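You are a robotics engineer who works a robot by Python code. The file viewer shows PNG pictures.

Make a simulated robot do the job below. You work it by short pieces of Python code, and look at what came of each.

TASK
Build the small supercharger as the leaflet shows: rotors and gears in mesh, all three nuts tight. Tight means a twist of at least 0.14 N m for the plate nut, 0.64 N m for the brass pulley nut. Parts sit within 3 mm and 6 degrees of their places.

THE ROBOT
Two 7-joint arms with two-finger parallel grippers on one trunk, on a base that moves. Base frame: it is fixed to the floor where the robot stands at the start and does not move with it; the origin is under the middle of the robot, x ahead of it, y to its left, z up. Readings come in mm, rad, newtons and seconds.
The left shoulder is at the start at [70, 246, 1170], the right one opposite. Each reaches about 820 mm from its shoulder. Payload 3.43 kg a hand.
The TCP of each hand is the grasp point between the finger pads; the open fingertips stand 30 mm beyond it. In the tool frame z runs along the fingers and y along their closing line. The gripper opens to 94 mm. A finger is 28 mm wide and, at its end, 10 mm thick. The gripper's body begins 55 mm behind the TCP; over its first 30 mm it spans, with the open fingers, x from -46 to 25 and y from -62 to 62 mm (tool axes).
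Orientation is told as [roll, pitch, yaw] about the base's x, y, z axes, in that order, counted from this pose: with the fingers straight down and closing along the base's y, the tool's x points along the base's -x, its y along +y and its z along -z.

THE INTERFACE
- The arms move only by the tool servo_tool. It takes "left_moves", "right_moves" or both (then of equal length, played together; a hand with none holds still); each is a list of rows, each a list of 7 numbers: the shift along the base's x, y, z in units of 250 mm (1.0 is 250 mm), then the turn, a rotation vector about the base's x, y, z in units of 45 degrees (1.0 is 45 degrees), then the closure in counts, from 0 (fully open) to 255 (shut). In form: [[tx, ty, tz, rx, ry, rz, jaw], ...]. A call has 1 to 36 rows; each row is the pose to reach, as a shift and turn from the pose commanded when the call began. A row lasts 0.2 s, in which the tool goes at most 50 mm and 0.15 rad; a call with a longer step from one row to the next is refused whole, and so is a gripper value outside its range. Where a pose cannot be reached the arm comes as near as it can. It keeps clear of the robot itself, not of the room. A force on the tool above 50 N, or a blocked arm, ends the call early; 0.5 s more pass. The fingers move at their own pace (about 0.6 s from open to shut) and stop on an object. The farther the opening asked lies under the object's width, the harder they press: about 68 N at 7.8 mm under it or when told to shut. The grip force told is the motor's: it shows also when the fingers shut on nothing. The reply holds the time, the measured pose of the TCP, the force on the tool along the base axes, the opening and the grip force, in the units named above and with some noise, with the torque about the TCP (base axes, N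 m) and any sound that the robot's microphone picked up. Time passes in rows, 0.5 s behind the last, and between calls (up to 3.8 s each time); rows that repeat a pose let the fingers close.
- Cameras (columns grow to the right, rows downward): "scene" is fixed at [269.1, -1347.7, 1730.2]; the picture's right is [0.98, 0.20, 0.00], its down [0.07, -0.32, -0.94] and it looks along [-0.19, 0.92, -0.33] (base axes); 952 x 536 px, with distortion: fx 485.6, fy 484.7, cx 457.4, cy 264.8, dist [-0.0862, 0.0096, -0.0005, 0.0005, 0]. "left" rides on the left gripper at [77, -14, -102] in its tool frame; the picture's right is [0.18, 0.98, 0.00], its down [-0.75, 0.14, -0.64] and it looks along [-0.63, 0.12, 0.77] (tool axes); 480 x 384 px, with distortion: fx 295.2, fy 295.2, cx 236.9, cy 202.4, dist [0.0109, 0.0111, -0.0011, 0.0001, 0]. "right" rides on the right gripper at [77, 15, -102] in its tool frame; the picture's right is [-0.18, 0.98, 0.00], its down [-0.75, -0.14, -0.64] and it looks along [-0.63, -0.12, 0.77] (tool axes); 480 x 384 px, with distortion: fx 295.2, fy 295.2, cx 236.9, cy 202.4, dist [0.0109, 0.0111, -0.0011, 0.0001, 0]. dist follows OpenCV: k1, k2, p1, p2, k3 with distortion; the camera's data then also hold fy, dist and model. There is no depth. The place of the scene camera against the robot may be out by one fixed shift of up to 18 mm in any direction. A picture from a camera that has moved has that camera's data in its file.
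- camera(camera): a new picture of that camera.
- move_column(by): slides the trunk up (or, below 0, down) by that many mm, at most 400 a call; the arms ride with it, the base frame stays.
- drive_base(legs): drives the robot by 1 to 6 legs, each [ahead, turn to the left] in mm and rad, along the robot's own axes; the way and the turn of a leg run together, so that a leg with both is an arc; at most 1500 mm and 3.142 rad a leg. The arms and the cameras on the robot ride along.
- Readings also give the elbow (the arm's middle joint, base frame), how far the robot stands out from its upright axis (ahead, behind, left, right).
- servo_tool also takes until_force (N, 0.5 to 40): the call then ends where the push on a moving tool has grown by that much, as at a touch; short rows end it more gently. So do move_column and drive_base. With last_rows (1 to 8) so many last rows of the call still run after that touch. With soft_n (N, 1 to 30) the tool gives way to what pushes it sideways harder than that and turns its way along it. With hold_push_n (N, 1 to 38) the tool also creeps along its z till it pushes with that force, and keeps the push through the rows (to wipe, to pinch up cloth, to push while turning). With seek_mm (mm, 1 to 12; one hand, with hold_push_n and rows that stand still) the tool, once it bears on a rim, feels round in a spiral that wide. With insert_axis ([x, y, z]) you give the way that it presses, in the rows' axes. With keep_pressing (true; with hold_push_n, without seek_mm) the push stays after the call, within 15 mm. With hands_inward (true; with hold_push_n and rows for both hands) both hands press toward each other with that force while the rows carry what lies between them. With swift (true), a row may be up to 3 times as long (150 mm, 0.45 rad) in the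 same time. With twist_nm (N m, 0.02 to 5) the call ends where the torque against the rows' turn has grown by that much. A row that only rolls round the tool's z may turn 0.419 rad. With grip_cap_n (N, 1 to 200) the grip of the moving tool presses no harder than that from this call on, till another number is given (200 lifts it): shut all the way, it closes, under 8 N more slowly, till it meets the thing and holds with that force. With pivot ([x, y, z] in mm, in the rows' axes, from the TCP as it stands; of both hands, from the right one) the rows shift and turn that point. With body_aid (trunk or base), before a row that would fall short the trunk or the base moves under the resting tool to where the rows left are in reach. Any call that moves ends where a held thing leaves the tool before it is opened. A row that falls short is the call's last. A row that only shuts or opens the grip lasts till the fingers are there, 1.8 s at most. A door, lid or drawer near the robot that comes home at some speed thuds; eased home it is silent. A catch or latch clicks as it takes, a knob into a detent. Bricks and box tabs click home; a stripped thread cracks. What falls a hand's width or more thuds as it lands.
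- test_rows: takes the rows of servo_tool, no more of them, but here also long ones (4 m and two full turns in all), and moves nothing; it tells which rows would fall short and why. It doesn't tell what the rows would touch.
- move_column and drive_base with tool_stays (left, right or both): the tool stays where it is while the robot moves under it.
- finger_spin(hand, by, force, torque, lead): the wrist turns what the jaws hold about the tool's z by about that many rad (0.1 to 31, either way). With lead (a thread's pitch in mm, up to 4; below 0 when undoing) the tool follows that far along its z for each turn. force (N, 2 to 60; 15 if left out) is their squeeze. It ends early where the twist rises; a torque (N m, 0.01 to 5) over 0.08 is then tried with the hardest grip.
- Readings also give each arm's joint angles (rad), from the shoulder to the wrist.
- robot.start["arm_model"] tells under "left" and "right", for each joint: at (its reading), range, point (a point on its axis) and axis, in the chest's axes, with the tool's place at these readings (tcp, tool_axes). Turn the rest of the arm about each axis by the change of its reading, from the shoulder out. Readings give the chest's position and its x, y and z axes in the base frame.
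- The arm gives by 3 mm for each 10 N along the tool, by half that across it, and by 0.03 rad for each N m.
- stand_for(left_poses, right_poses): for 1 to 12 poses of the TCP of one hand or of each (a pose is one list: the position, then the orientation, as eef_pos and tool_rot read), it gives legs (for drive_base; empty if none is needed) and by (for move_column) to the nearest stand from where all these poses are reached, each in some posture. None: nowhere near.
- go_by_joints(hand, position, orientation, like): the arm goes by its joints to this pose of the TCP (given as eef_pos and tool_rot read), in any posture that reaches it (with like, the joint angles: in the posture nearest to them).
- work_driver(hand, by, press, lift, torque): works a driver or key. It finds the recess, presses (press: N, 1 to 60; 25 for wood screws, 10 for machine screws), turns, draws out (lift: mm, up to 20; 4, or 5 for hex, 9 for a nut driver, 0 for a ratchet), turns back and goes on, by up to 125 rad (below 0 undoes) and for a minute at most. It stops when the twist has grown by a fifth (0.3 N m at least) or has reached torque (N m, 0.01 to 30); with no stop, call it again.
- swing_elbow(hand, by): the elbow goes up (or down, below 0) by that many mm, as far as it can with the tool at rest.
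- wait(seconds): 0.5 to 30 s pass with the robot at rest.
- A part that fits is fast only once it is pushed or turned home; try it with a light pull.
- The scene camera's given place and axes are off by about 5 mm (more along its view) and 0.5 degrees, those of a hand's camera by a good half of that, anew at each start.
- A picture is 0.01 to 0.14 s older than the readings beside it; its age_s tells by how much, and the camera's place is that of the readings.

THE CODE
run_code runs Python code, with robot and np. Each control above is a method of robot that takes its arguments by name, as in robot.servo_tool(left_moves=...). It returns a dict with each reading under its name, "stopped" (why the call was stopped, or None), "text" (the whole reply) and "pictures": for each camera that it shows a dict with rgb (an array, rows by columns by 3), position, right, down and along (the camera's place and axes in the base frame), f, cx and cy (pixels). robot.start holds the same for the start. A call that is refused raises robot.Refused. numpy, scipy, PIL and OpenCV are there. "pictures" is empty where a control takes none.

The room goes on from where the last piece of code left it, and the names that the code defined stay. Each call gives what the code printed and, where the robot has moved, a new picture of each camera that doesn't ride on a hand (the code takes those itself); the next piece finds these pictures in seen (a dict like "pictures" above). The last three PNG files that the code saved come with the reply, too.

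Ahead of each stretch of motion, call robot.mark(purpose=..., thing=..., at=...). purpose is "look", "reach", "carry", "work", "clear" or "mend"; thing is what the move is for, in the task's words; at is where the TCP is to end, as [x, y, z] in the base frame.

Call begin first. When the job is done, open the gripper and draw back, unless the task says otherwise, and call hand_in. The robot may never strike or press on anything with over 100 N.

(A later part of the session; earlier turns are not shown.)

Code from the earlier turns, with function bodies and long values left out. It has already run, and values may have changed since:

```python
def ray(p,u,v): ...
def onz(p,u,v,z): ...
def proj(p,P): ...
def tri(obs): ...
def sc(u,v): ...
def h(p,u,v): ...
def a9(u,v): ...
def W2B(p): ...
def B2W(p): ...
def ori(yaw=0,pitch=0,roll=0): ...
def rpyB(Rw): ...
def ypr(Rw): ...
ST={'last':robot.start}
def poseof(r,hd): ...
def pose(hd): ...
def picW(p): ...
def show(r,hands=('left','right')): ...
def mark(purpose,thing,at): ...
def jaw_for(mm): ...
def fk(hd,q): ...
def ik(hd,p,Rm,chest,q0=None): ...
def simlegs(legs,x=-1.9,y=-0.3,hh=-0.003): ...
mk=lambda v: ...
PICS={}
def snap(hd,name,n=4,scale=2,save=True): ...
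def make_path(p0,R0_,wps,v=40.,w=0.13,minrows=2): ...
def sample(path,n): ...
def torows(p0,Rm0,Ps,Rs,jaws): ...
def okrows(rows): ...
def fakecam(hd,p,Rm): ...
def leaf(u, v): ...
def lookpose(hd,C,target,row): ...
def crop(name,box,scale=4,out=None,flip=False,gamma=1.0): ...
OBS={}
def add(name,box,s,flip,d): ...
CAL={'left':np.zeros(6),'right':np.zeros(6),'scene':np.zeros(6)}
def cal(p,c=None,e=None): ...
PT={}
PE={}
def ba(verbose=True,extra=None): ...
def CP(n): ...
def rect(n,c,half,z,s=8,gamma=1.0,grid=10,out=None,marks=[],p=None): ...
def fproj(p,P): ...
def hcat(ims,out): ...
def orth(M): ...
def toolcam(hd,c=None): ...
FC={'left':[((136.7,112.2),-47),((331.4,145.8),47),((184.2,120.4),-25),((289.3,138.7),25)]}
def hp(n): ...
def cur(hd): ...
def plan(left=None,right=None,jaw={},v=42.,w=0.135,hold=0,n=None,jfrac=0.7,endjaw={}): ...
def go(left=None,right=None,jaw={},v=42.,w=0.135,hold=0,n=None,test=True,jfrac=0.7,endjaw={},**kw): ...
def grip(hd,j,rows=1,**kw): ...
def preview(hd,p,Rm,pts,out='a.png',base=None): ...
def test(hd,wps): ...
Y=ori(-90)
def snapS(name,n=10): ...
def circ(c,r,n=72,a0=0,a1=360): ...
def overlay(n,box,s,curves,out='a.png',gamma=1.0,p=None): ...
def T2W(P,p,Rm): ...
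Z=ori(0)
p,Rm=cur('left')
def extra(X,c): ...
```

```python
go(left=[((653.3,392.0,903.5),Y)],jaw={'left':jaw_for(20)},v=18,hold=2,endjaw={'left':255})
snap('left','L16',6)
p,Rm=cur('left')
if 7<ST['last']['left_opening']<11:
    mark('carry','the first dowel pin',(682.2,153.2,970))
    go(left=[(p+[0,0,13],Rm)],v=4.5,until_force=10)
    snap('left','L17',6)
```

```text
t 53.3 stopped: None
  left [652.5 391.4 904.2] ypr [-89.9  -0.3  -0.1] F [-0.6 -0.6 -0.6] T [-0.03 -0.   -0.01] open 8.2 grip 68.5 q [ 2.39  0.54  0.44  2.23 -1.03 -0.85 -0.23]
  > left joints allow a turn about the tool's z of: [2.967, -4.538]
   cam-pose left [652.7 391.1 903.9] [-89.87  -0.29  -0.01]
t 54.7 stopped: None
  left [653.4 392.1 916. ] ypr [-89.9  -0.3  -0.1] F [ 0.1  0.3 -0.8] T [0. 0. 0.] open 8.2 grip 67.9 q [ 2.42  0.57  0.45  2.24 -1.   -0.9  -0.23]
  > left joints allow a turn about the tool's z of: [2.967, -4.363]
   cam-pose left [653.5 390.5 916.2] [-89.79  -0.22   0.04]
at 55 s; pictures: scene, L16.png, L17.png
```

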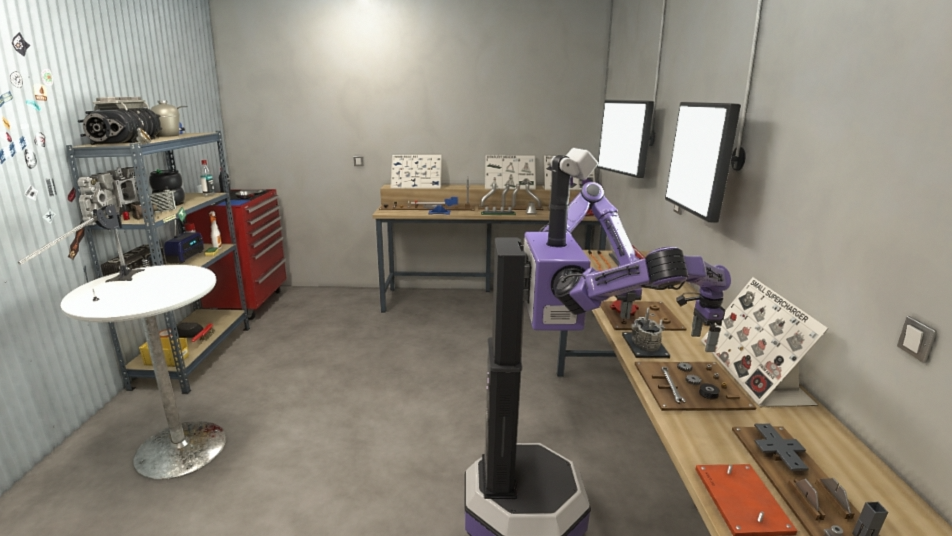

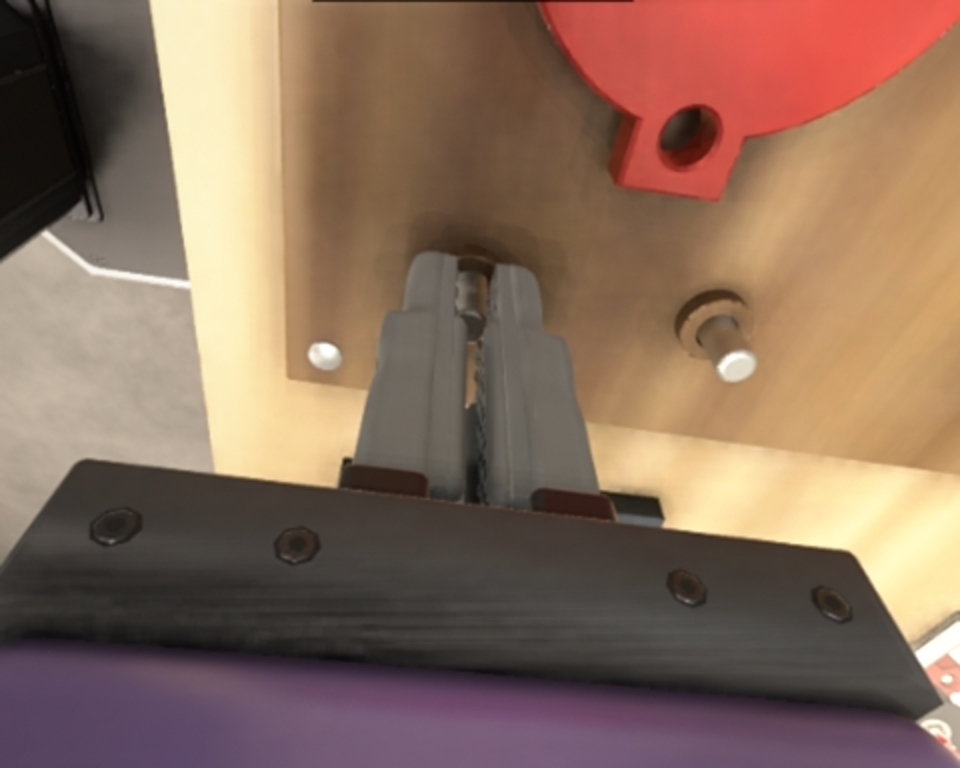

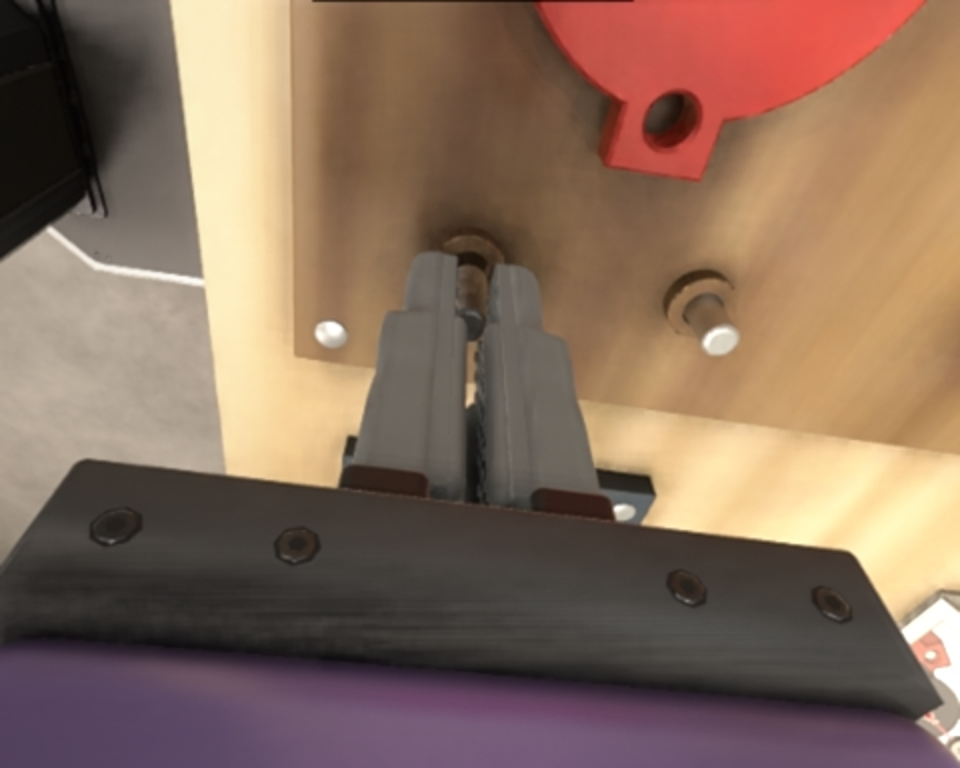

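```python
go(left=[((653,388,950),Y),((655,335,1025),Y),((660,240,1050),Y),((678,168,1030),Y),((682.2,152.6,993),Y)],v=36,hold=3)
snap('left','L18',8)
def pincurves(n,off=(0.7,0),top=20.1,L=24,r=5):
    pT,RT=hp(n);return [T2W(circ((off[0],off[1],z),r,30),pT,RT) for z in (top,top+L)]
HC=(PT['dowL']+PT['dowR'])/2
overlay('L18',(200,80,280,190),10,pincurves('L18')+[circ(PT['dowR'],5.5,30)],p=cal(PICS['L18']))
```

```text
t 57.5 stopped: None
  left [681.  154.4 992.7] ypr [-90.    0.2  -0.1] F [0.2 0.3 0.1] T [ 0.01 -0.   -0.01] open 8.2 grip 68.2 q [ 2.35 -0.04  0.88  1.74 -0.41 -1.1  -0.09]
  > left joints allow a turn about the tool's z of: [4.014, -1.222]
   cam-pose left [679.6 153.7 992.4] [-89.9    0.27   0.02]
at 58 s; pictures: scene, L18.png, a.png
```

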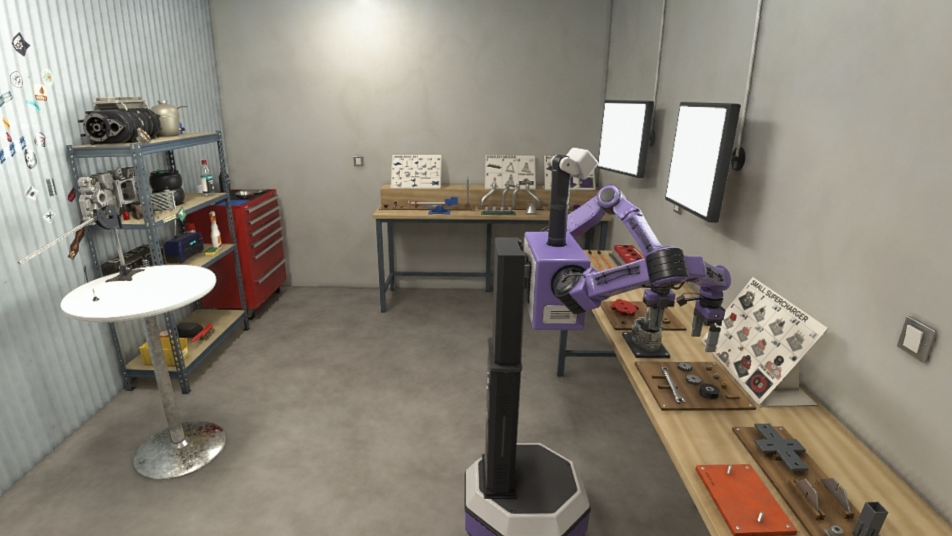

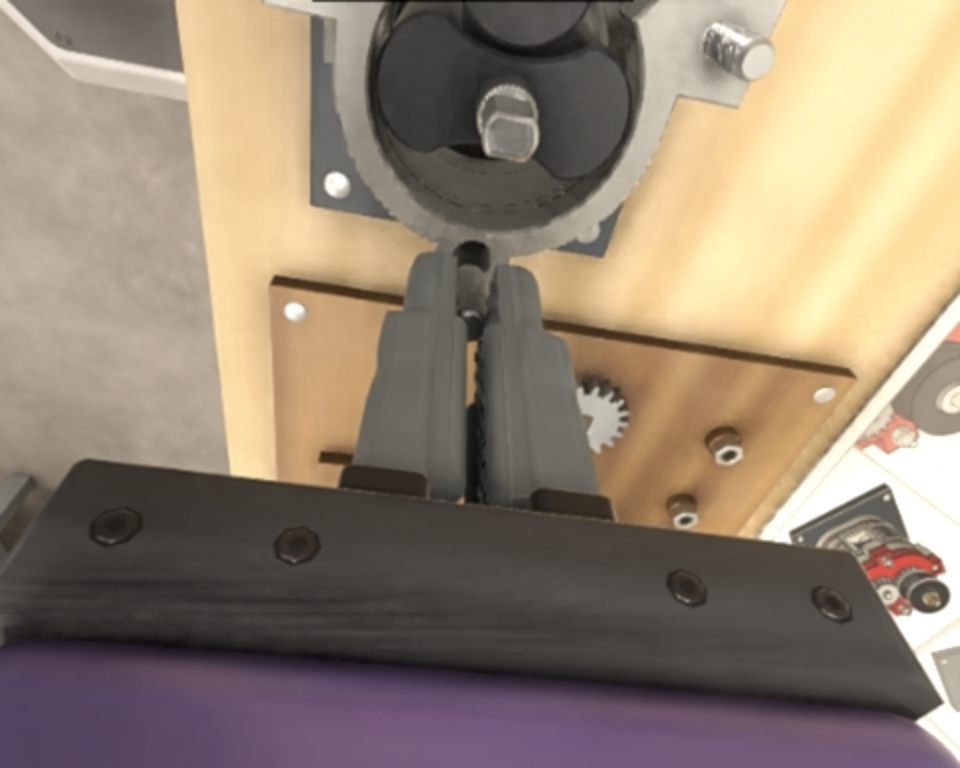

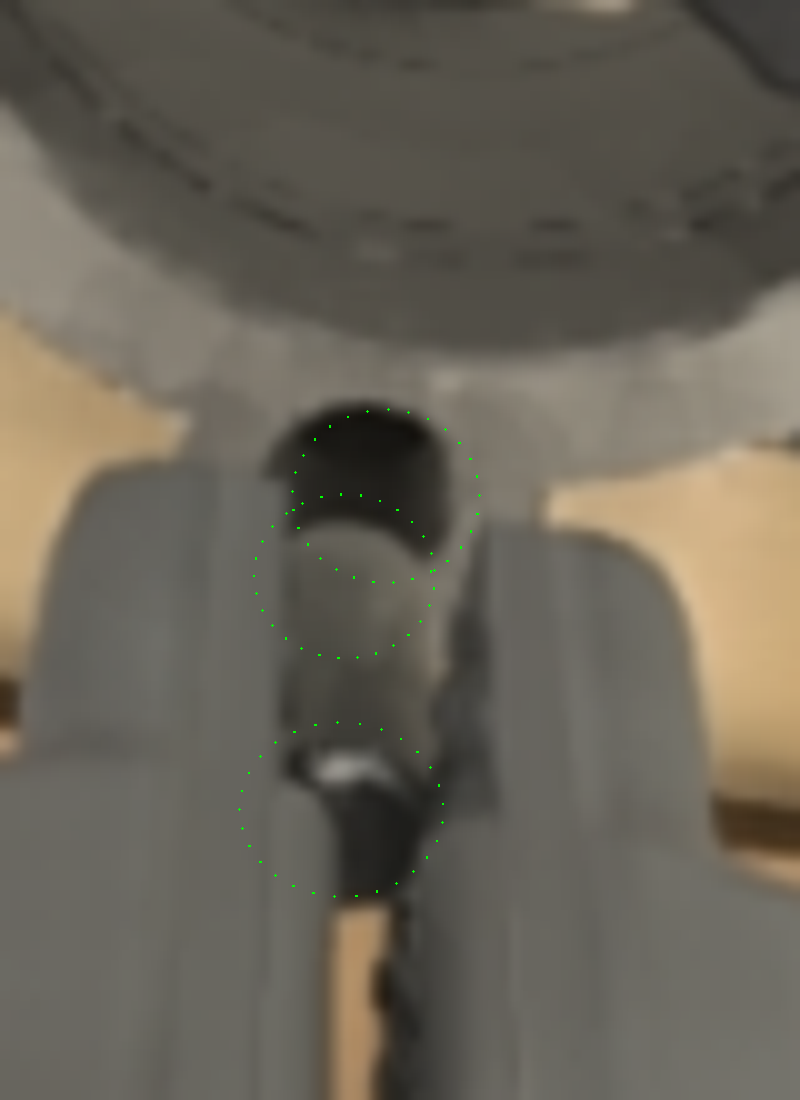

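```python
add('L16',(0,0),2,False,dict(pinF=(737,366),pl_dR=(691,136),lbNR=(324,355)))
add('L17',(0,0),2,False,dict(pinF=(720,340),pl_dR=(672,120),lbNR=(330,334),bsFL=(624,511)))
add('L18',(0,0),2,False,dict(studF=(757,61),bsNR=(337,185),rbNL=(294,312),rbFL=(824,395),nutA=(729,454),nutB=(685,519)))
add('L18',(200,80),10,False,dict(dowR=(356,488)))
import inspect
SIGP=np.array([.65]*3+[.001]*3)
def ba(verbose=False,show_=[]):
    from collections import Counter
    from scipy.sparse import lil_matrix
    cnt=Counter(k for _,k in OBS);names=[k for k in cnt if cnt[k]>1]
    pics=sorted({n for n,k in OBS if k in names and PICS[n].get('hand')})
    X0=[PT[k] if k in PT else tri([(cal(PICS[n]),*uv) for (n,kk),uv in OBS.items() if kk==k])[0] for k in names]
    byp={}
    for (n,k),uv in OBS.items():
        if k in names: byp.setdefault(n,[]).append((names.index(k),uv))
    byp={n:([i for i,_ in l],np.array([uv for _,uv in l])) for n,l in byp.items()}
    npic=len(pics)
    def un(x): return dict(left=x[:6],right=x[6:12],scene=x[12:18]),dict(zip(pics,x[18:18+6*npic].reshape(-1,6))),x[18+6*npic:].reshape(-1,3)
    def rp(n,c,e,X):
        p=PICS[n];return (fproj(cal(p,c[p.get('hand','scene')],e.get(n)),X[byp[n][0]])-byp[n][1]).ravel()/0.35
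    def rest(c,e,X):
        res=[c['left']/([2.5]*3+[.005]*3),c['right']/([2.5]*3+[.005]*3),c['scene']/([12]*3+[.01]*3)]
        res+=[e[n]/(SIGP*(2 if n in('L0','R0') else 1)) for n in pics]
        res.append(extra(dict(zip(names,X)),c));return np.concatenate(res)
    x=np.r_[CAL['left'],CAL['right'],CAL['scene'],np.concatenate([PE.get(n,np.zeros(6)) for n in pics]),np.ravel(X0)]
    N=len(x);ci={'left':0,'right':6,'scene':12};h=1e-5
    for it in range(4):
        H=np.zeros((N,N));g=np.zeros(N)
        def acc_(fun,idx,robust):
            r0=fun(*un(x));J=np.zeros((len(r0),len(idx)))
            for j,i in enumerate(idx):
                x2=x.copy();x2[i]+=h;J[:,j]=(fun(*un(x2))-r0)/h
            w=1/np.sqrt(1+(r0/2)**2) if robust else np.ones(len(r0))
            H[np.ix_(idx,idx)]+=J.T@(w[:,None]*J);g[idx]+=J.T@(w*r0)
        for n in byp:
            k=ci[PICS[n].get('hand','scene')];idx=list(range(k,k+6))
            if n in pics: idx+=list(range(18+6*pics.index(n),24+6*pics.index(n)))
            for i in byp[n][0]: idx+=list(range(18+6*npic+3*i,21+6*npic+3*i))
            acc_(lambda c,e,X:rp(n,c,e,X),idx,True)
        sig=np.r_[[2.5]*3,[.005]*3,[2.5]*3,[.005]*3,[12]*3,[.01]*3,np.concatenate([SIGP*(2 if n in('L0','R0') else 1) for n in pics])]
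        H[np.arange(len(sig)),np.arange(len(sig))]+=1/sig**2;g[:len(sig)]+=x[:len(sig)]/sig**2
        acc_(lambda c,e,X:extra(dict(zip(names,X)),c),list(range(12))+list(range(18+6*npic,N)),False)
        x=x-np.linalg.solve(H+1e-9*np.eye(N),g)
    c,e,X=un(x);CAL.update(c);PE.update(e);PT.update(zip(names,X));sc_,_,sX=un(np.sqrt(np.diag(np.linalg.inv(H))))
    for n in byp:
        d=rp(n,c,e,X).reshape(-1,2)*.35;bad={names[i]:dd.round(1).tolist() for i,dd in zip(byp[n][0],d) if np.abs(dd).max()>0.9}
        if bad: print('misfit',n,bad)
    if verbose:
        for k in ('left','right'): print(k,c[k][:3].round(2),(c[k][3:]*1000).round(1),'+-',sc_[k][:3].round(2),(sc_[k][3:]*1000).round(1))
    for k in show_: print(k,PT[k].round(2),sX[names.index(k)].round(1))
def thp(n):
    "hand pose at picture n, corrected by the fit"
    q=CP(n);tc=toolcam(PICS[n]['hand'])
    Rm=np.stack([q['right'],q['down'],q['along']]).T@np.stack([tc['right'],tc['down'],tc['along']])
    return q['position']-Rm@tc['position'],Rm
ba(True,['pinN','pinF','dowR','dowL'])
for n in ['L15','L16','L17','L18']: print(n,hp(n)[0].round(2),thp(n)[0].round(2),ypr(thp(n)[1]).round(2))
p,Rm=thp('L16');off=Rm.T@(PT['pinN']-p);print('pin top in tool',off)
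def pincurves(n,off,L=24,r=5):
    pT,RT=thp(n);return [T2W(circ((off[0],off[1],off[2]+z),rr,30),pT,RT) for z,rr in ((0,r-1),(1,r),(L-1,r))]
hcat([overlay(n,(210,100,270,180),10,pincurves(n,off)+[circ(PT['dowR'],5.5,30)],out=None,gamma=.6) for n in ('L16','L18')],'a.png')
```

```text
misfit L5 {'flR': [1.1, -0.1]}
left [ 1.63  0.69 -1.03] [ 4.1 -1.2 -1.1] +- [0.2  0.83 1.08] [1.1 0.9 0.9]
right [ 1.99 -0.55  0.42] [ 4.9 -5.4 -1.5] +- [0.88 1.17 1.24] [2.1 1.8 1.6]
pinN [652.87 392.03 883.38] [0.3 0.4 1.3]
pinF [722.99 391.94 883.39] [0.3 0.4 1.3]
dowR [681.95 153.39 935.54] [0.4 0.4 1.4]
dowL [682.61 281.42 935.43] [0.3 0.3 1.3]
L15 [653.01 391.73 941.84] [652.42 391.68 941.66] [-90.31  -0.14  -0.33]
L16 [652.75 391.14 903.91] [652.56 390.68 903.14] [-89.84  -0.29  -0.02]
L17 [653.47 390.53 916.21] [652.88 390.99 915.29] [-89.83  -0.24   0.03]
L18 [679.61 153.67 992.37] [680.88 153.71 992.92] [-89.87   0.29   0.08]
pin top in tool [ 1.244  0.317 19.758]
at 58 s; pictures: a.png
```

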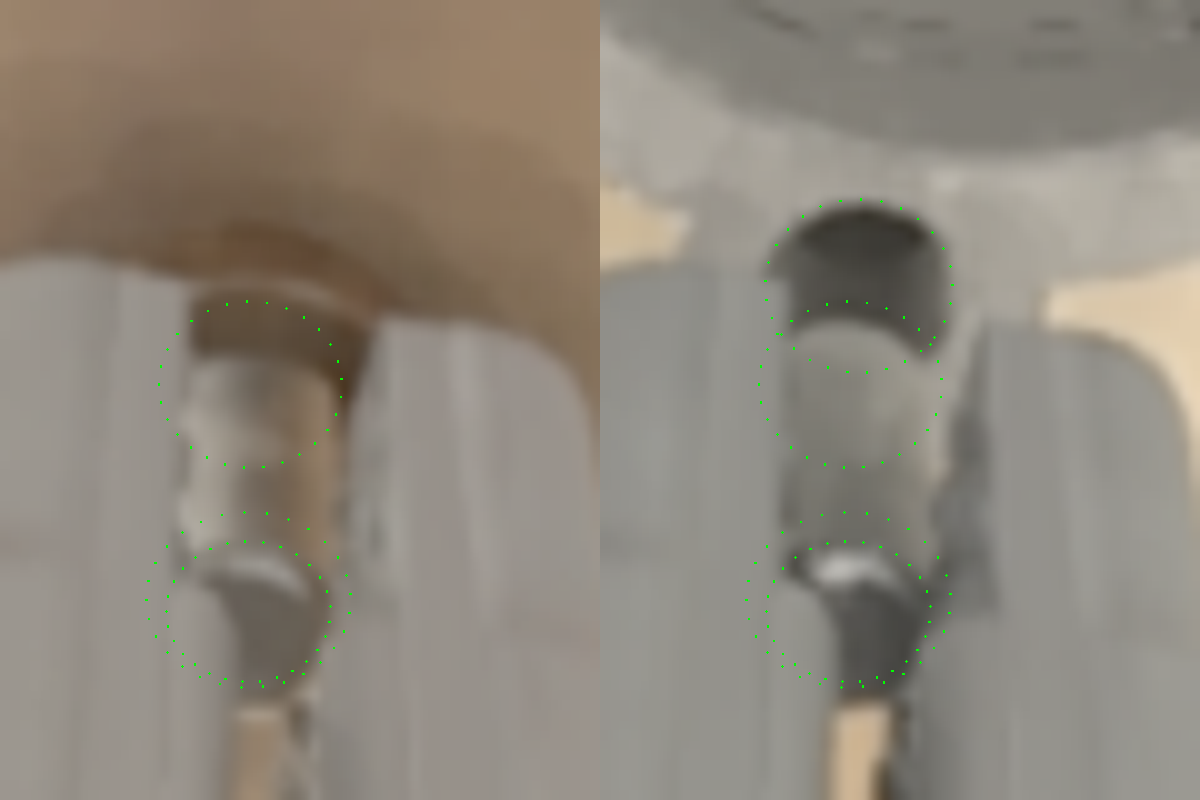

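```python
tc=toolcam('left')
f10=lambda u,v:(210+(u+.5)/10-.5,100+(v+.5)/10-.5)
for nm,uv,zs in [('top near',(250,552),(19,20,21)),('top far',(255,703),(18,19,20)),('socket',(255,355),(35.5,36.5,37.5)),('bottom',(248,321),(40,42,44))]:
    print(nm,[onz(tc,*f10(*uv),z).round(2) for z in zs])
overlay('L15',(215,90,260,145),16,[circ(PT['pinN']+[0,0,z],r,40) for z,r in ((0.6,4),(-.5,5),(-17,5),(-17,9.5))])
```

```text
top near [array([ 5.06, -0.29, 19.  ]), array([ 4.47, -0.19, 20.  ]), array([ 3.88, -0.08, 21.  ])]
top far [array([-2.7 ,  1.37, 18.  ]), array([-3.36,  1.49, 19.  ]), array([-4.02,  1.6 , 20.  ])]
socket [array([ 6.83, -0.42, 35.5 ]), array([ 6.32, -0.33, 36.5 ]), array([ 5.81, -0.24, 37.5 ])]
bottom [array([ 6.4 , -0.73, 40.  ]), array([ 5.41, -0.57, 42.  ]), array([ 4.42, -0.4 , 44.  ])]
at 58 s; pictures: a.png
```

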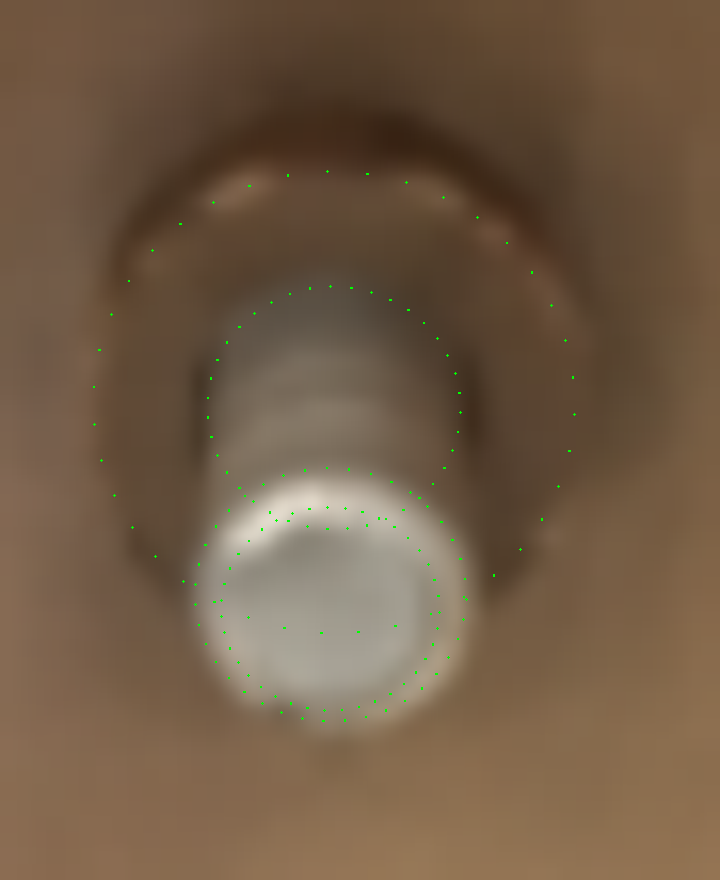

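```python
FIX={}
def cur(hd):
    PICS['_c']=dict(picW(robot.camera(camera=hd)['pictures'][hd]),hand=hd)
    p,Rm=hp('_c')
    n=FIX.get(hd)
    if n and FIX.get(hd+'_t')==ST['last'].get('t'): p,Rm=thp(n);return p,orth(Rm)
    pe,Re=pose(hd)
    return (p+pe)/2,orth(Rm+Re)
def use(n):
    hd=PICS[n]['hand'];FIX[hd]=n;FIX[hd+'_t']=ST['last'].get('t')
use('L18')
go(left=[((681.95,152.7,985),Y),((681.95,152.7,961),Y)],v=3,until_force=6)
snap('left','L19',6)
```

```text
t 60.5 stopped: stopped in row 13 (left hand): the force on the tool changed by as much as was asked; the commanded pose now lies on the row's line, as far along as the tool got
  left [683.2 152.3 964.9] ypr [-90.4  -0.3  -0.1] F [-0.2  0.2  2.1] T [ 0.01 -0.03 -0.02] open 8.2 grip 67.9 q [ 2.3  -0.08  0.86  1.72 -0.47 -1.06 -0.09]
  > left joints allow a turn about the tool's z of: [4.014, -1.047]
  > stopped in row 13 (left hand): the force on the tool changed by as much as was asked; the commanded pose now lies on the row's line, as far along as the tool got
   cam-pose left [682.8 152.1 964.7] [-90.4   -0.29   0.01]
at 61 s; pictures: scene, L19.png
```

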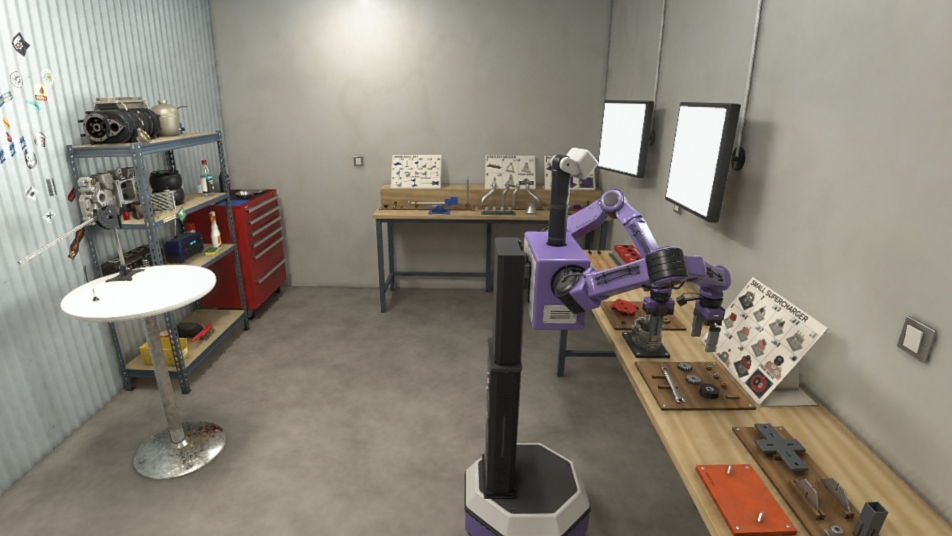

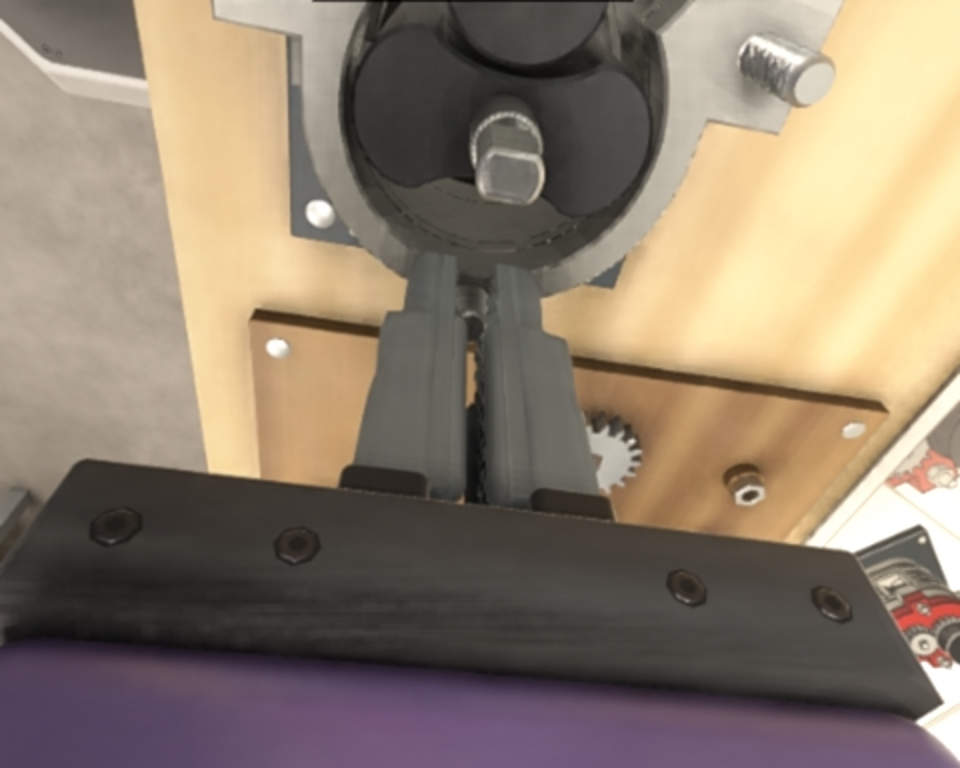

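```python
add('L19',(0,0),2,False,dict(studF=(815,82),bsNR=(319,214),rbNL=(277,348),rbFL=(853,430),nutA=(750,494),shaft2=(509,178)))
add('L18',(0,0),2,False,dict(shaft2=(509,140)))
p,Rm=cur('left')
mark('clear','the first dowel pin',p+[0,0,40])
grip('left',jaw_for(22))
mark('reach','the second dowel pin',(723,392,903))
go(left=[(p+[0,0,25],Y),((690,165,1030),Y),((712,245,1048),Y),((722,360,1000),Y),((723,392,940),Y)],jaw={'left':jaw_for(28)},hold=2)
snap('left','L20',8)
```

```text
t 61.1 stopped: None
  left [681.1 151.5 966.6] ypr [-90.4  -0.3  -0.1] F [ 0.3 -0.4  0.2] T [-0.03  0.02  0.02] open 22.0 grip 0.1 q [ 2.3  -0.08  0.86  1.73 -0.47 -1.05 -0.09]
  > left joints allow a turn about the tool's z of: [4.014, -1.047]
t 63.6 stopped: None
  left [723.8 392.4 940.1] ypr [-89.8   0.1   0.2] F [-0.6 -0.4  0.3] T [-0.03  0.02 -0.02] open 28.0 grip 0.0 q [ 2.34  0.55  0.54  1.98 -0.8  -1.03 -0.4 ]
  > left joints allow a turn about the tool's z of: [2.967, -4.014]
   cam-pose left [723.8 392.5 939.8] [-89.74   0.06   0.19]
at 64 s; pictures: scene, L20.png
```

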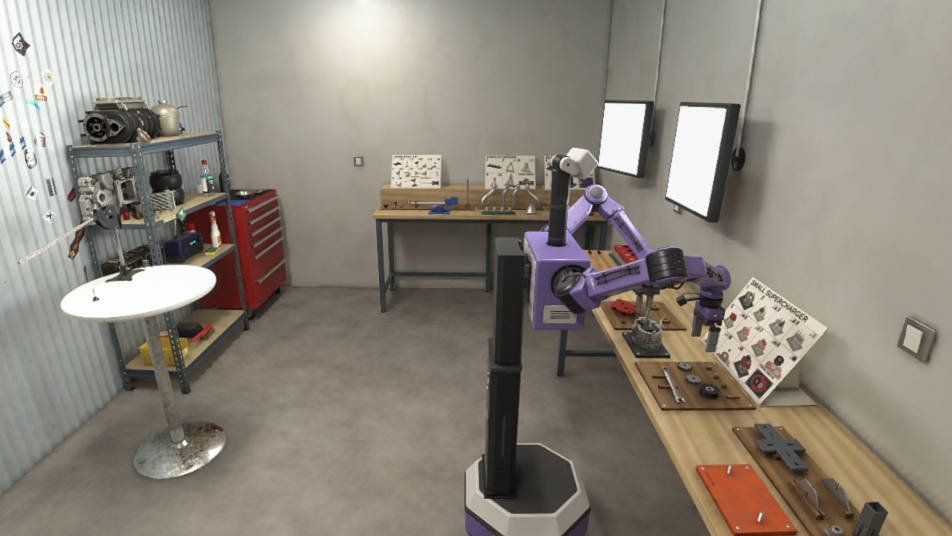

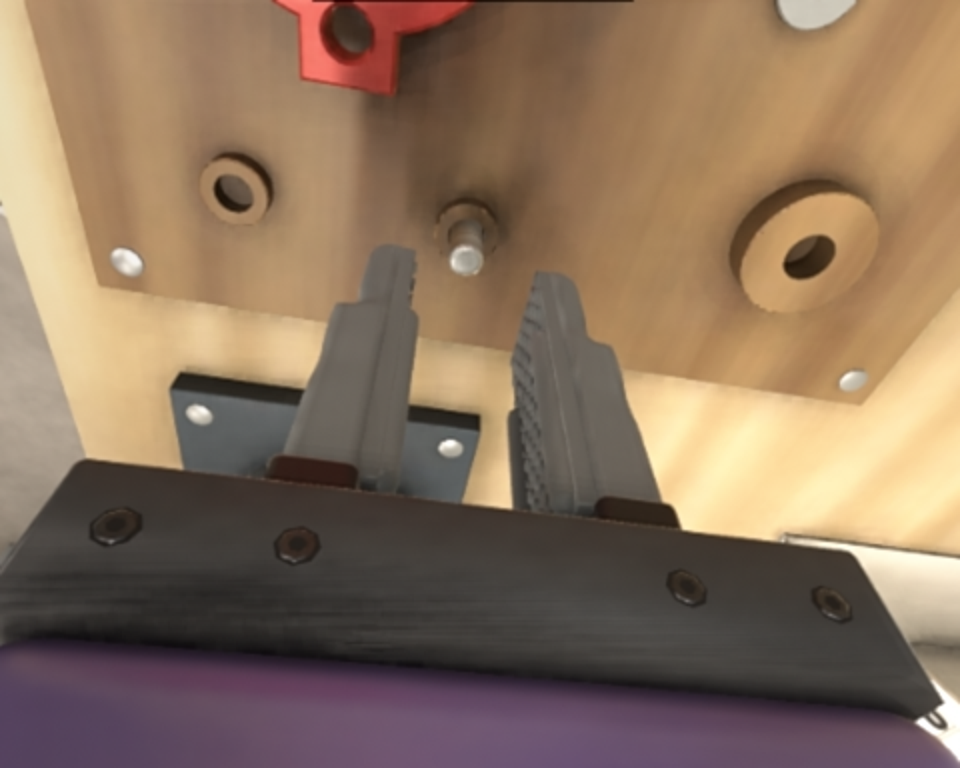

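```python
add('L20',(0,0),2,False,dict(pinF=(466,260),pl_dR=(347,33),lbNR=(127,262),lbFR=(853,380),bsNL=(199,414),bsFL=(450,448)))
ba(False,['pinF','dowL','shaft','shaft2']);use('L20');print(cur('left')[0])
tg=PT['pinF']
go(left=[((tg[0],tg[1],904.5),Y)],jaw={'left':jaw_for(20)},v=18,hold=2,endjaw={'left':255})
snap('left','L21',6,save=False)
p,Rm=cur('left')
assert 7<ST['last']['left_opening']<11
mark('carry','the second dowel pin',(682.6,281.4,966))
r=go(left=[(p+[0,0,13],Rm)],v=4.5,until_force=10)
assert not r['stopped']
go(left=[((722,390,945),Y),((703,340,995),Y),((686,292,1000),Y),((682.6,281.4,993),Y)],v=32,hold=3)
snap('left','L22',8)
```

```text
misfit L5 {'flR': [1.1, -0.1]}
pinF [723.05 391.93 883.45] [0.3 0.3 1.3]
dowL [682.64 281.4  935.48] [0.3 0.3 1.3]
shaft [682.15 238.94 996.42] [0.6 0.5 1.5]
shaft2 [683.01 193.56 958.82] [0.6 1.5 4.9]
[723.421 392.376 939.412]
t 65.5 stopped: None
  left [721.7 392.  903.2] ypr [-89.9  -0.1  -0. ] F [-0.6 -0.4  0. ] T [-0.01 -0.01  0.03] open 8.2 grip 67.6 q [ 2.26  0.51  0.51  1.96 -0.87 -0.94 -0.4 ]
  > left joints allow a turn about the tool's z of: [2.793, -4.189]
   cam-pose left [722.2 392.4 903.8] [-89.96  -0.09   0.05]
t 67.0 stopped: None
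  left [723.2 392.5 917.5] ypr [-89.8  -0.    0. ] F [ 0.2  0.3 -0.2] T [-0.01  0.01 -0.01] open 8.2 grip 68.1 q [ 2.28  0.54  0.53  1.97 -0.85 -0.99 -0.39]
  > left joints allow a turn about the tool's z of: [2.967, -4.014]
   cam-pose left [723.3 392.6 917.8] [-89.81   0.02  -0.03]
t 69.1 stopped: None
  left [684.2 281.  993.9] ypr [-90.4  -0.1   0. ] F [0.5 0.  0.5] T [ 0.    0.01 -0.03] open 8.2 grip 68.0 q [ 2.44  0.31  0.74  2.02 -0.58 -1.07 -0.2 ]
  > left joints allow a turn about the tool's z of: [3.84, -2.967]
   cam-pose left [683.7 280.4 993.4] [-90.43  -0.09  -0.01]
at 69 s; pictures: scene, L22.png
```

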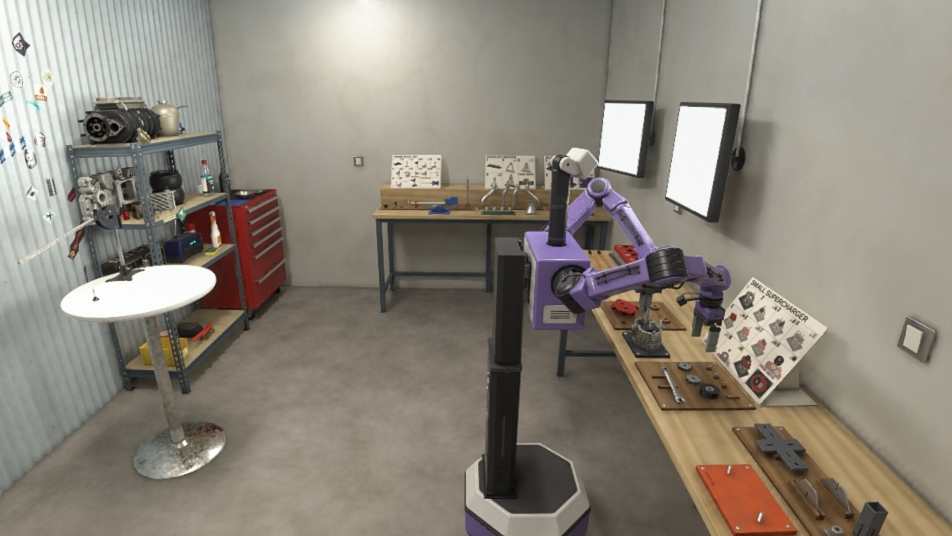

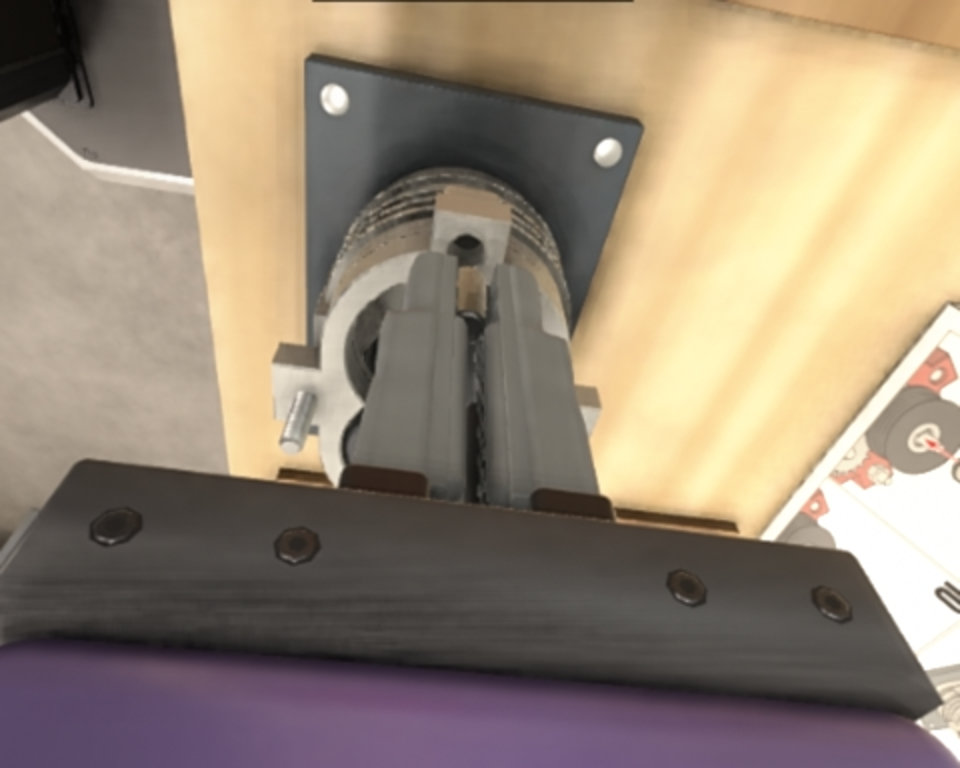

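```python
add('L22',(0,0),2,False,dict(dowL=(466,250),bsNL=(334,99),bsFL=(608,152),studN=(289,445)))
ba(False,['dowL']);use('L22');print(cur('left')[0],ypr(cur('left')[1]))
hcat([overlay(n,(210,100,270,180),10,pincurves(n,(0,0,20.))+[circ(PT[k],5.5,30)],out=None,gamma=.6) for n,k in (('L18','dowR'),('L22','dowL'))],'a.png')
```

```text
misfit L5 {'flR': [1.1, -0.2]}
dowL [682.63 281.43 935.42] [0.2 0.3 1.3]
[683.567 279.685 993.296] [-90.401  -0.07   -0.036]
at 69 s; pictures: a.png
```

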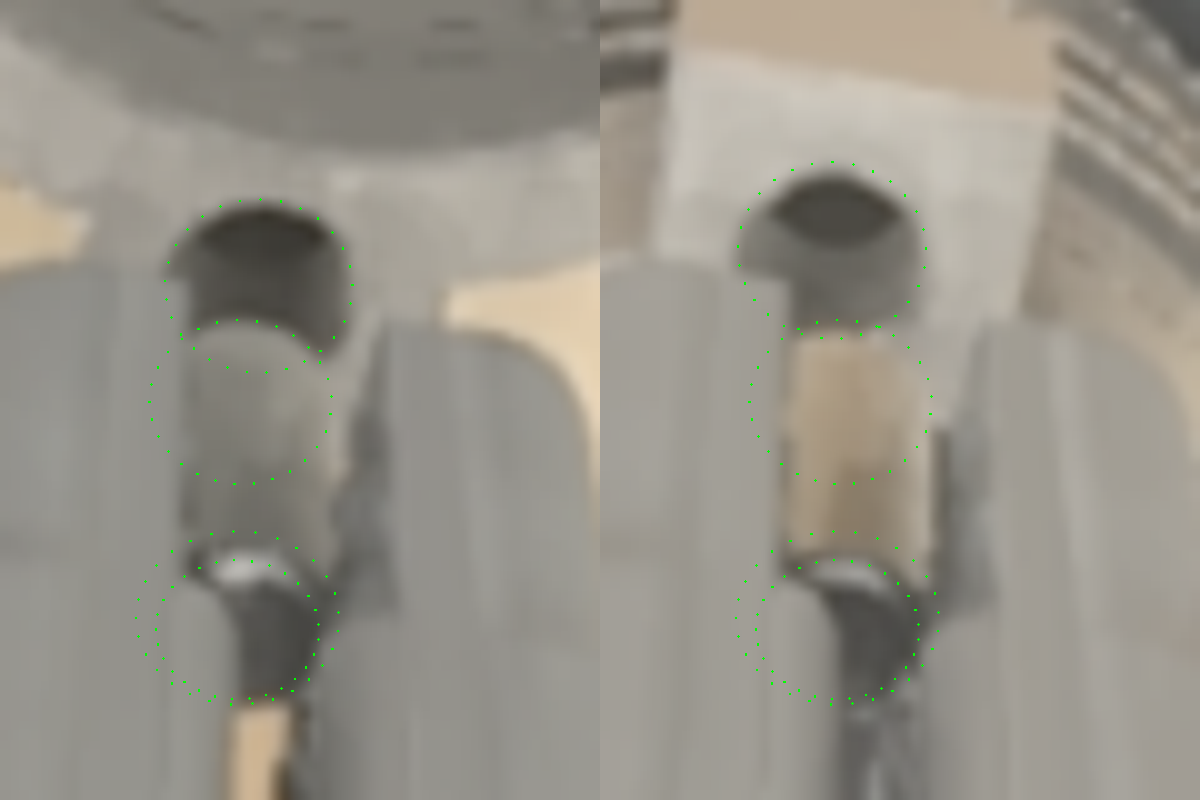

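```python
go(left=[((682.6,281.2,985),Y),((682.6,281.2,961),Y)],v=3,until_force=6)
snap('left','L23',6)
for k in ['pl_dR','pl_hR','pl_hL','pl_sF']: print(k,PT[k].round(2))
for n,k in [('L1','pl_dL'),('L0','pl_sN')]: print(k,onz(CP(n),*OBS[(n,k)],PT['pl_hR'][2]).round(2))
zt=PT['pl_hR'][2]
add('L12',(0,0),2,False,dict(pl_hL=(44,131),pl_hR=(81,252),pl_sF=(198,217),pl_dR=(107,343),washer=(377,301),lbNR=(19,422)))
crop('L10',(60,60,150,190),8,out='a.png')
```

```text
t 72.2 stopped: stopped in row 13 (left hand): the force on the tool changed by as much as was asked; the commanded pose now lies on the row's line, as far along as the tool got
  left [682.9 281.9 964.8] ypr [-89.9  -0.1   0. ] F [ 0.2 -0.7  0.6] T [0. 0. 0.] open 8.2 grip 67.7 q [ 2.38  0.29  0.71  2.03 -0.66 -1.   -0.18]
  > left joints allow a turn about the tool's z of: [3.84, -2.793]
  > stopped in row 13 (left hand): the force on the tool changed by as much as was asked; the commanded pose now lies on the row's line, as far along as the tool got
   cam-pose left [683.2 281.8 964.9] [-89.93  -0.05  -0.03]
pl_dR [686.76 442.51 886.52]
pl_hR [685.55 484.6  886.3 ]
pl_hL [684.54 528.6  886.31]
pl_sF [731.09 507.96 886.78]
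pl_dL [682.98 570.41 886.3 ]
pl_sN [638.82 504.89 886.3 ]
at 72 s; pictures: scene, L23.png, a.png
```

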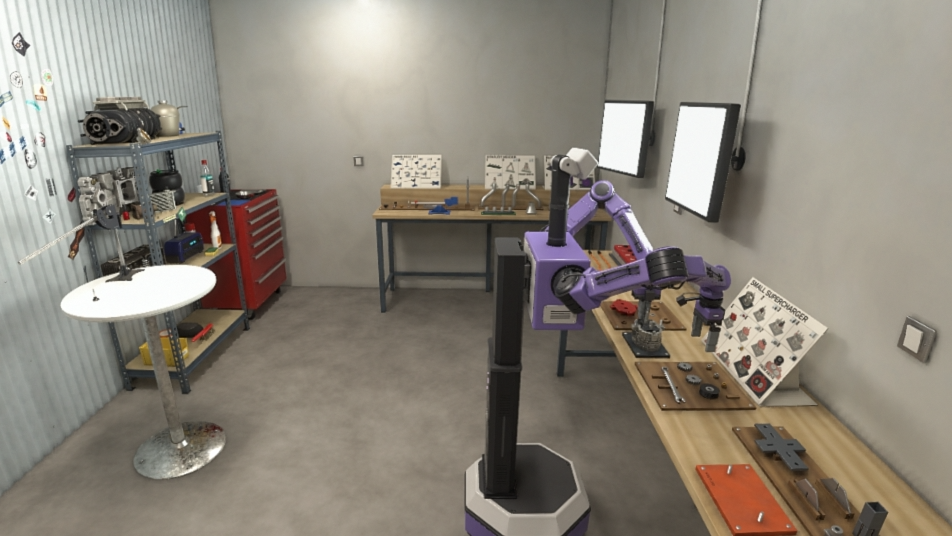

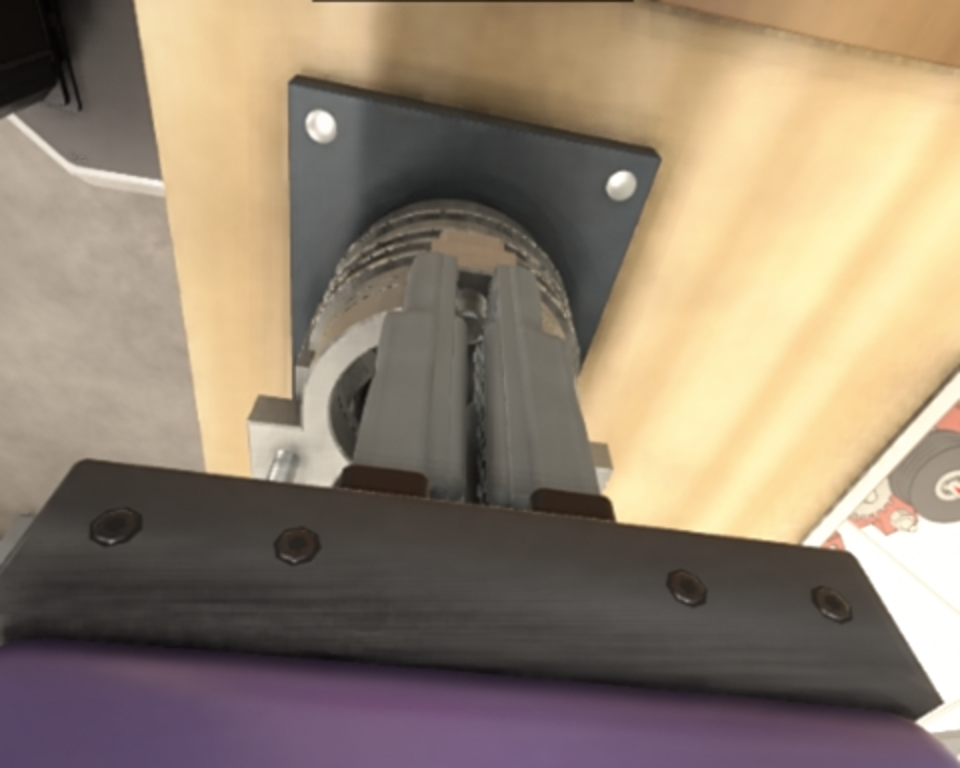

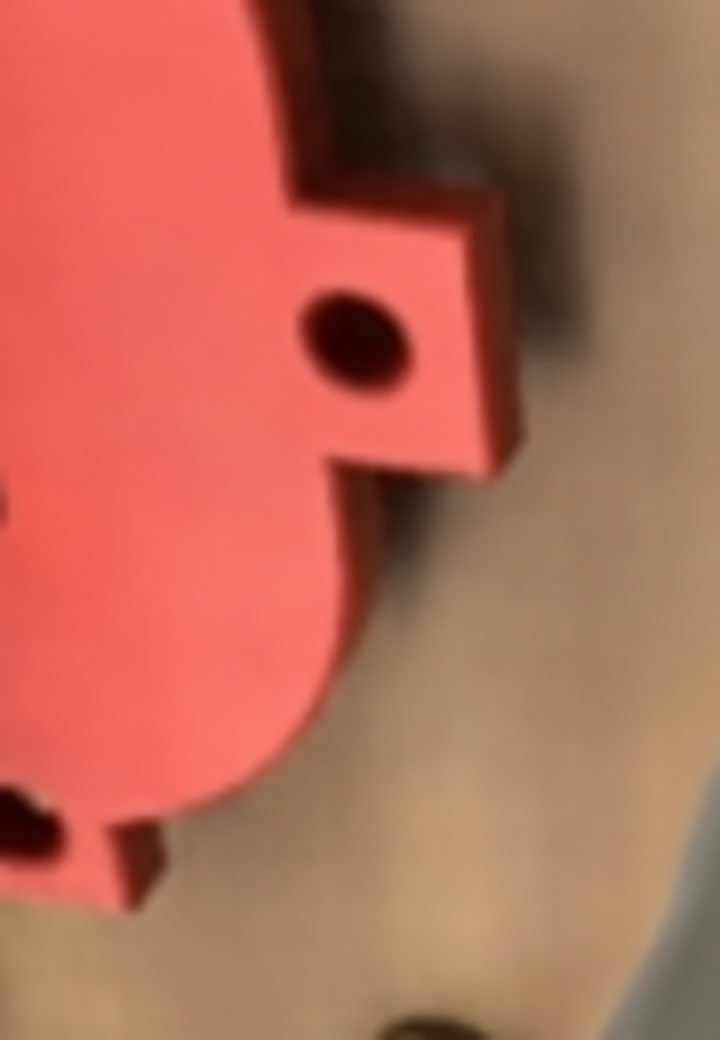

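```python
_extra0=extra
def extra(X,c):
    return np.r_[_extra0(X,c),(X['dowL'][2]-934.8)/0.4]
ba(True,['pl_dR','pl_hR','pl_hL','pl_sF','dowL','dowR','studN','studF','washer','lbNR'])
zt=PT['pl_hR'][2]
f8=lambda u,v:(60+(u+.5)/8-.5,60+(v+.5)/8-.5)
for a_,b_ in (((466,232),(500,195)),((494,479),(525,438))):
    A=onz(CP('L10'),*f8(*a_),zt);o,r_=ray(CP('L10'),*f8(*b_));t=(A[:2]-o[:2])@r_[:2]/(r_[:2]@r_[:2]);print(A.round(1),(o+t*r_).round(1))
PC=(PT['pl_hL']+PT['pl_hR'])/2
d=onz(CP('L1'),*OBS[('L1','pl_dL')],zt)-PT['pl_dR'];pyaw=np.degrees(np.arctan2(-d[0],d[1]));print(PC,pyaw)
d=PT['dowL']-PT['dowR'];print('housing yaw',np.degrees(np.arctan2(-d[0],d[1])));d=PT['studF']-PT['studN'];print(np.degrees(np.arctan2(d[1],d[0])))
p,Rm=cur('left')
mark('clear','the second dowel pin',p+[0,0,30])
grip('left',jaw_for(22))
RP=ori(-90+pyaw);G=PC-28.5*RP[:,0]
mark('reach','the red plate',(G[0],G[1],906))
go(left=[(p+[0,2,22],Y),((683,330,1005),Y),((685,440,985),RP),((G[0],G[1],950),RP)],jaw={'left':0},jfrac=0.9,hold=2)
snap('left','L24',8)
```

```text
misfit L5 {'flR': [1.1, -0.2]}
left [ 1.67  0.31 -0.7 ] [ 4.4 -1.3 -1. ] +- [0.16 0.41 0.47] [1.  0.8 0.8]
right [ 1.85 -0.73  0.73] [ 4.7 -5.5 -1.7] +- [0.86 0.97 0.83] [2.1 1.8 1.5]
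pl_dR [686.76 442.55 886.08] [0.2 0.4 0.5]
pl_hR [685.59 484.66 885.82] [0.3 0.4 0.5]
pl_hL [684.45 528.58 885.92] [0.4 0.4 0.6]
pl_sF [731.16 508.   886.3 ] [0.3 0.4 0.5]
dowL [682.67 281.43 934.85] [0.2 0.3 0.4]
dowR [682.02 153.33 934.94] [0.3 0.4 0.5]
studN [636.43 217.25 959.88] [0.3 0.3 0.4]
studF [728.24 217.48 960.09] [0.3 0.4 0.5]
washer [796.91 471.04 862.95] [0.3 0.4 0.6]
lbNR [614.77 359.08 860.67] [0.3 0.4 0.5]
[742.5 520.7 885.8] [742.6 520.6 875. ]
[743.4 495.4 885.8] [743.6 495.3 875.3]
[685.02  506.615 885.869] 1.6902862001137537
housing yaw -0.29047830929378116
0.14214349917447347
t 72.8 stopped: None
  left [682.9 281.9 964.7] ypr [-89.9  -0.1   0. ] F [0.6 0.5 0.3] T [ 0.02  0.01 -0.02] open 22.0 grip 0.1 q [ 2.38  0.29  0.71  2.03 -0.66 -1.   -0.18]
  > left joints allow a turn about the tool's z of: [3.84, -2.793]
t 75.1 stopped: None
  left [685.5 479.6 950. ] ypr [-88.3   0.2   0. ] F [ 0.4 -0.1  0. ] T [-0.02 -0.04  0.03] open 94.2 grip 0.1 q [ 2.57  0.84  0.31  2.14 -0.89 -1.12 -0.48]
  > left joints allow a turn about the tool's z of: [2.793, -4.887]
   cam-pose left [685.4 478.8 950.2] [-88.25   0.25   0.02]
at 75 s; pictures: scene, L24.png
```

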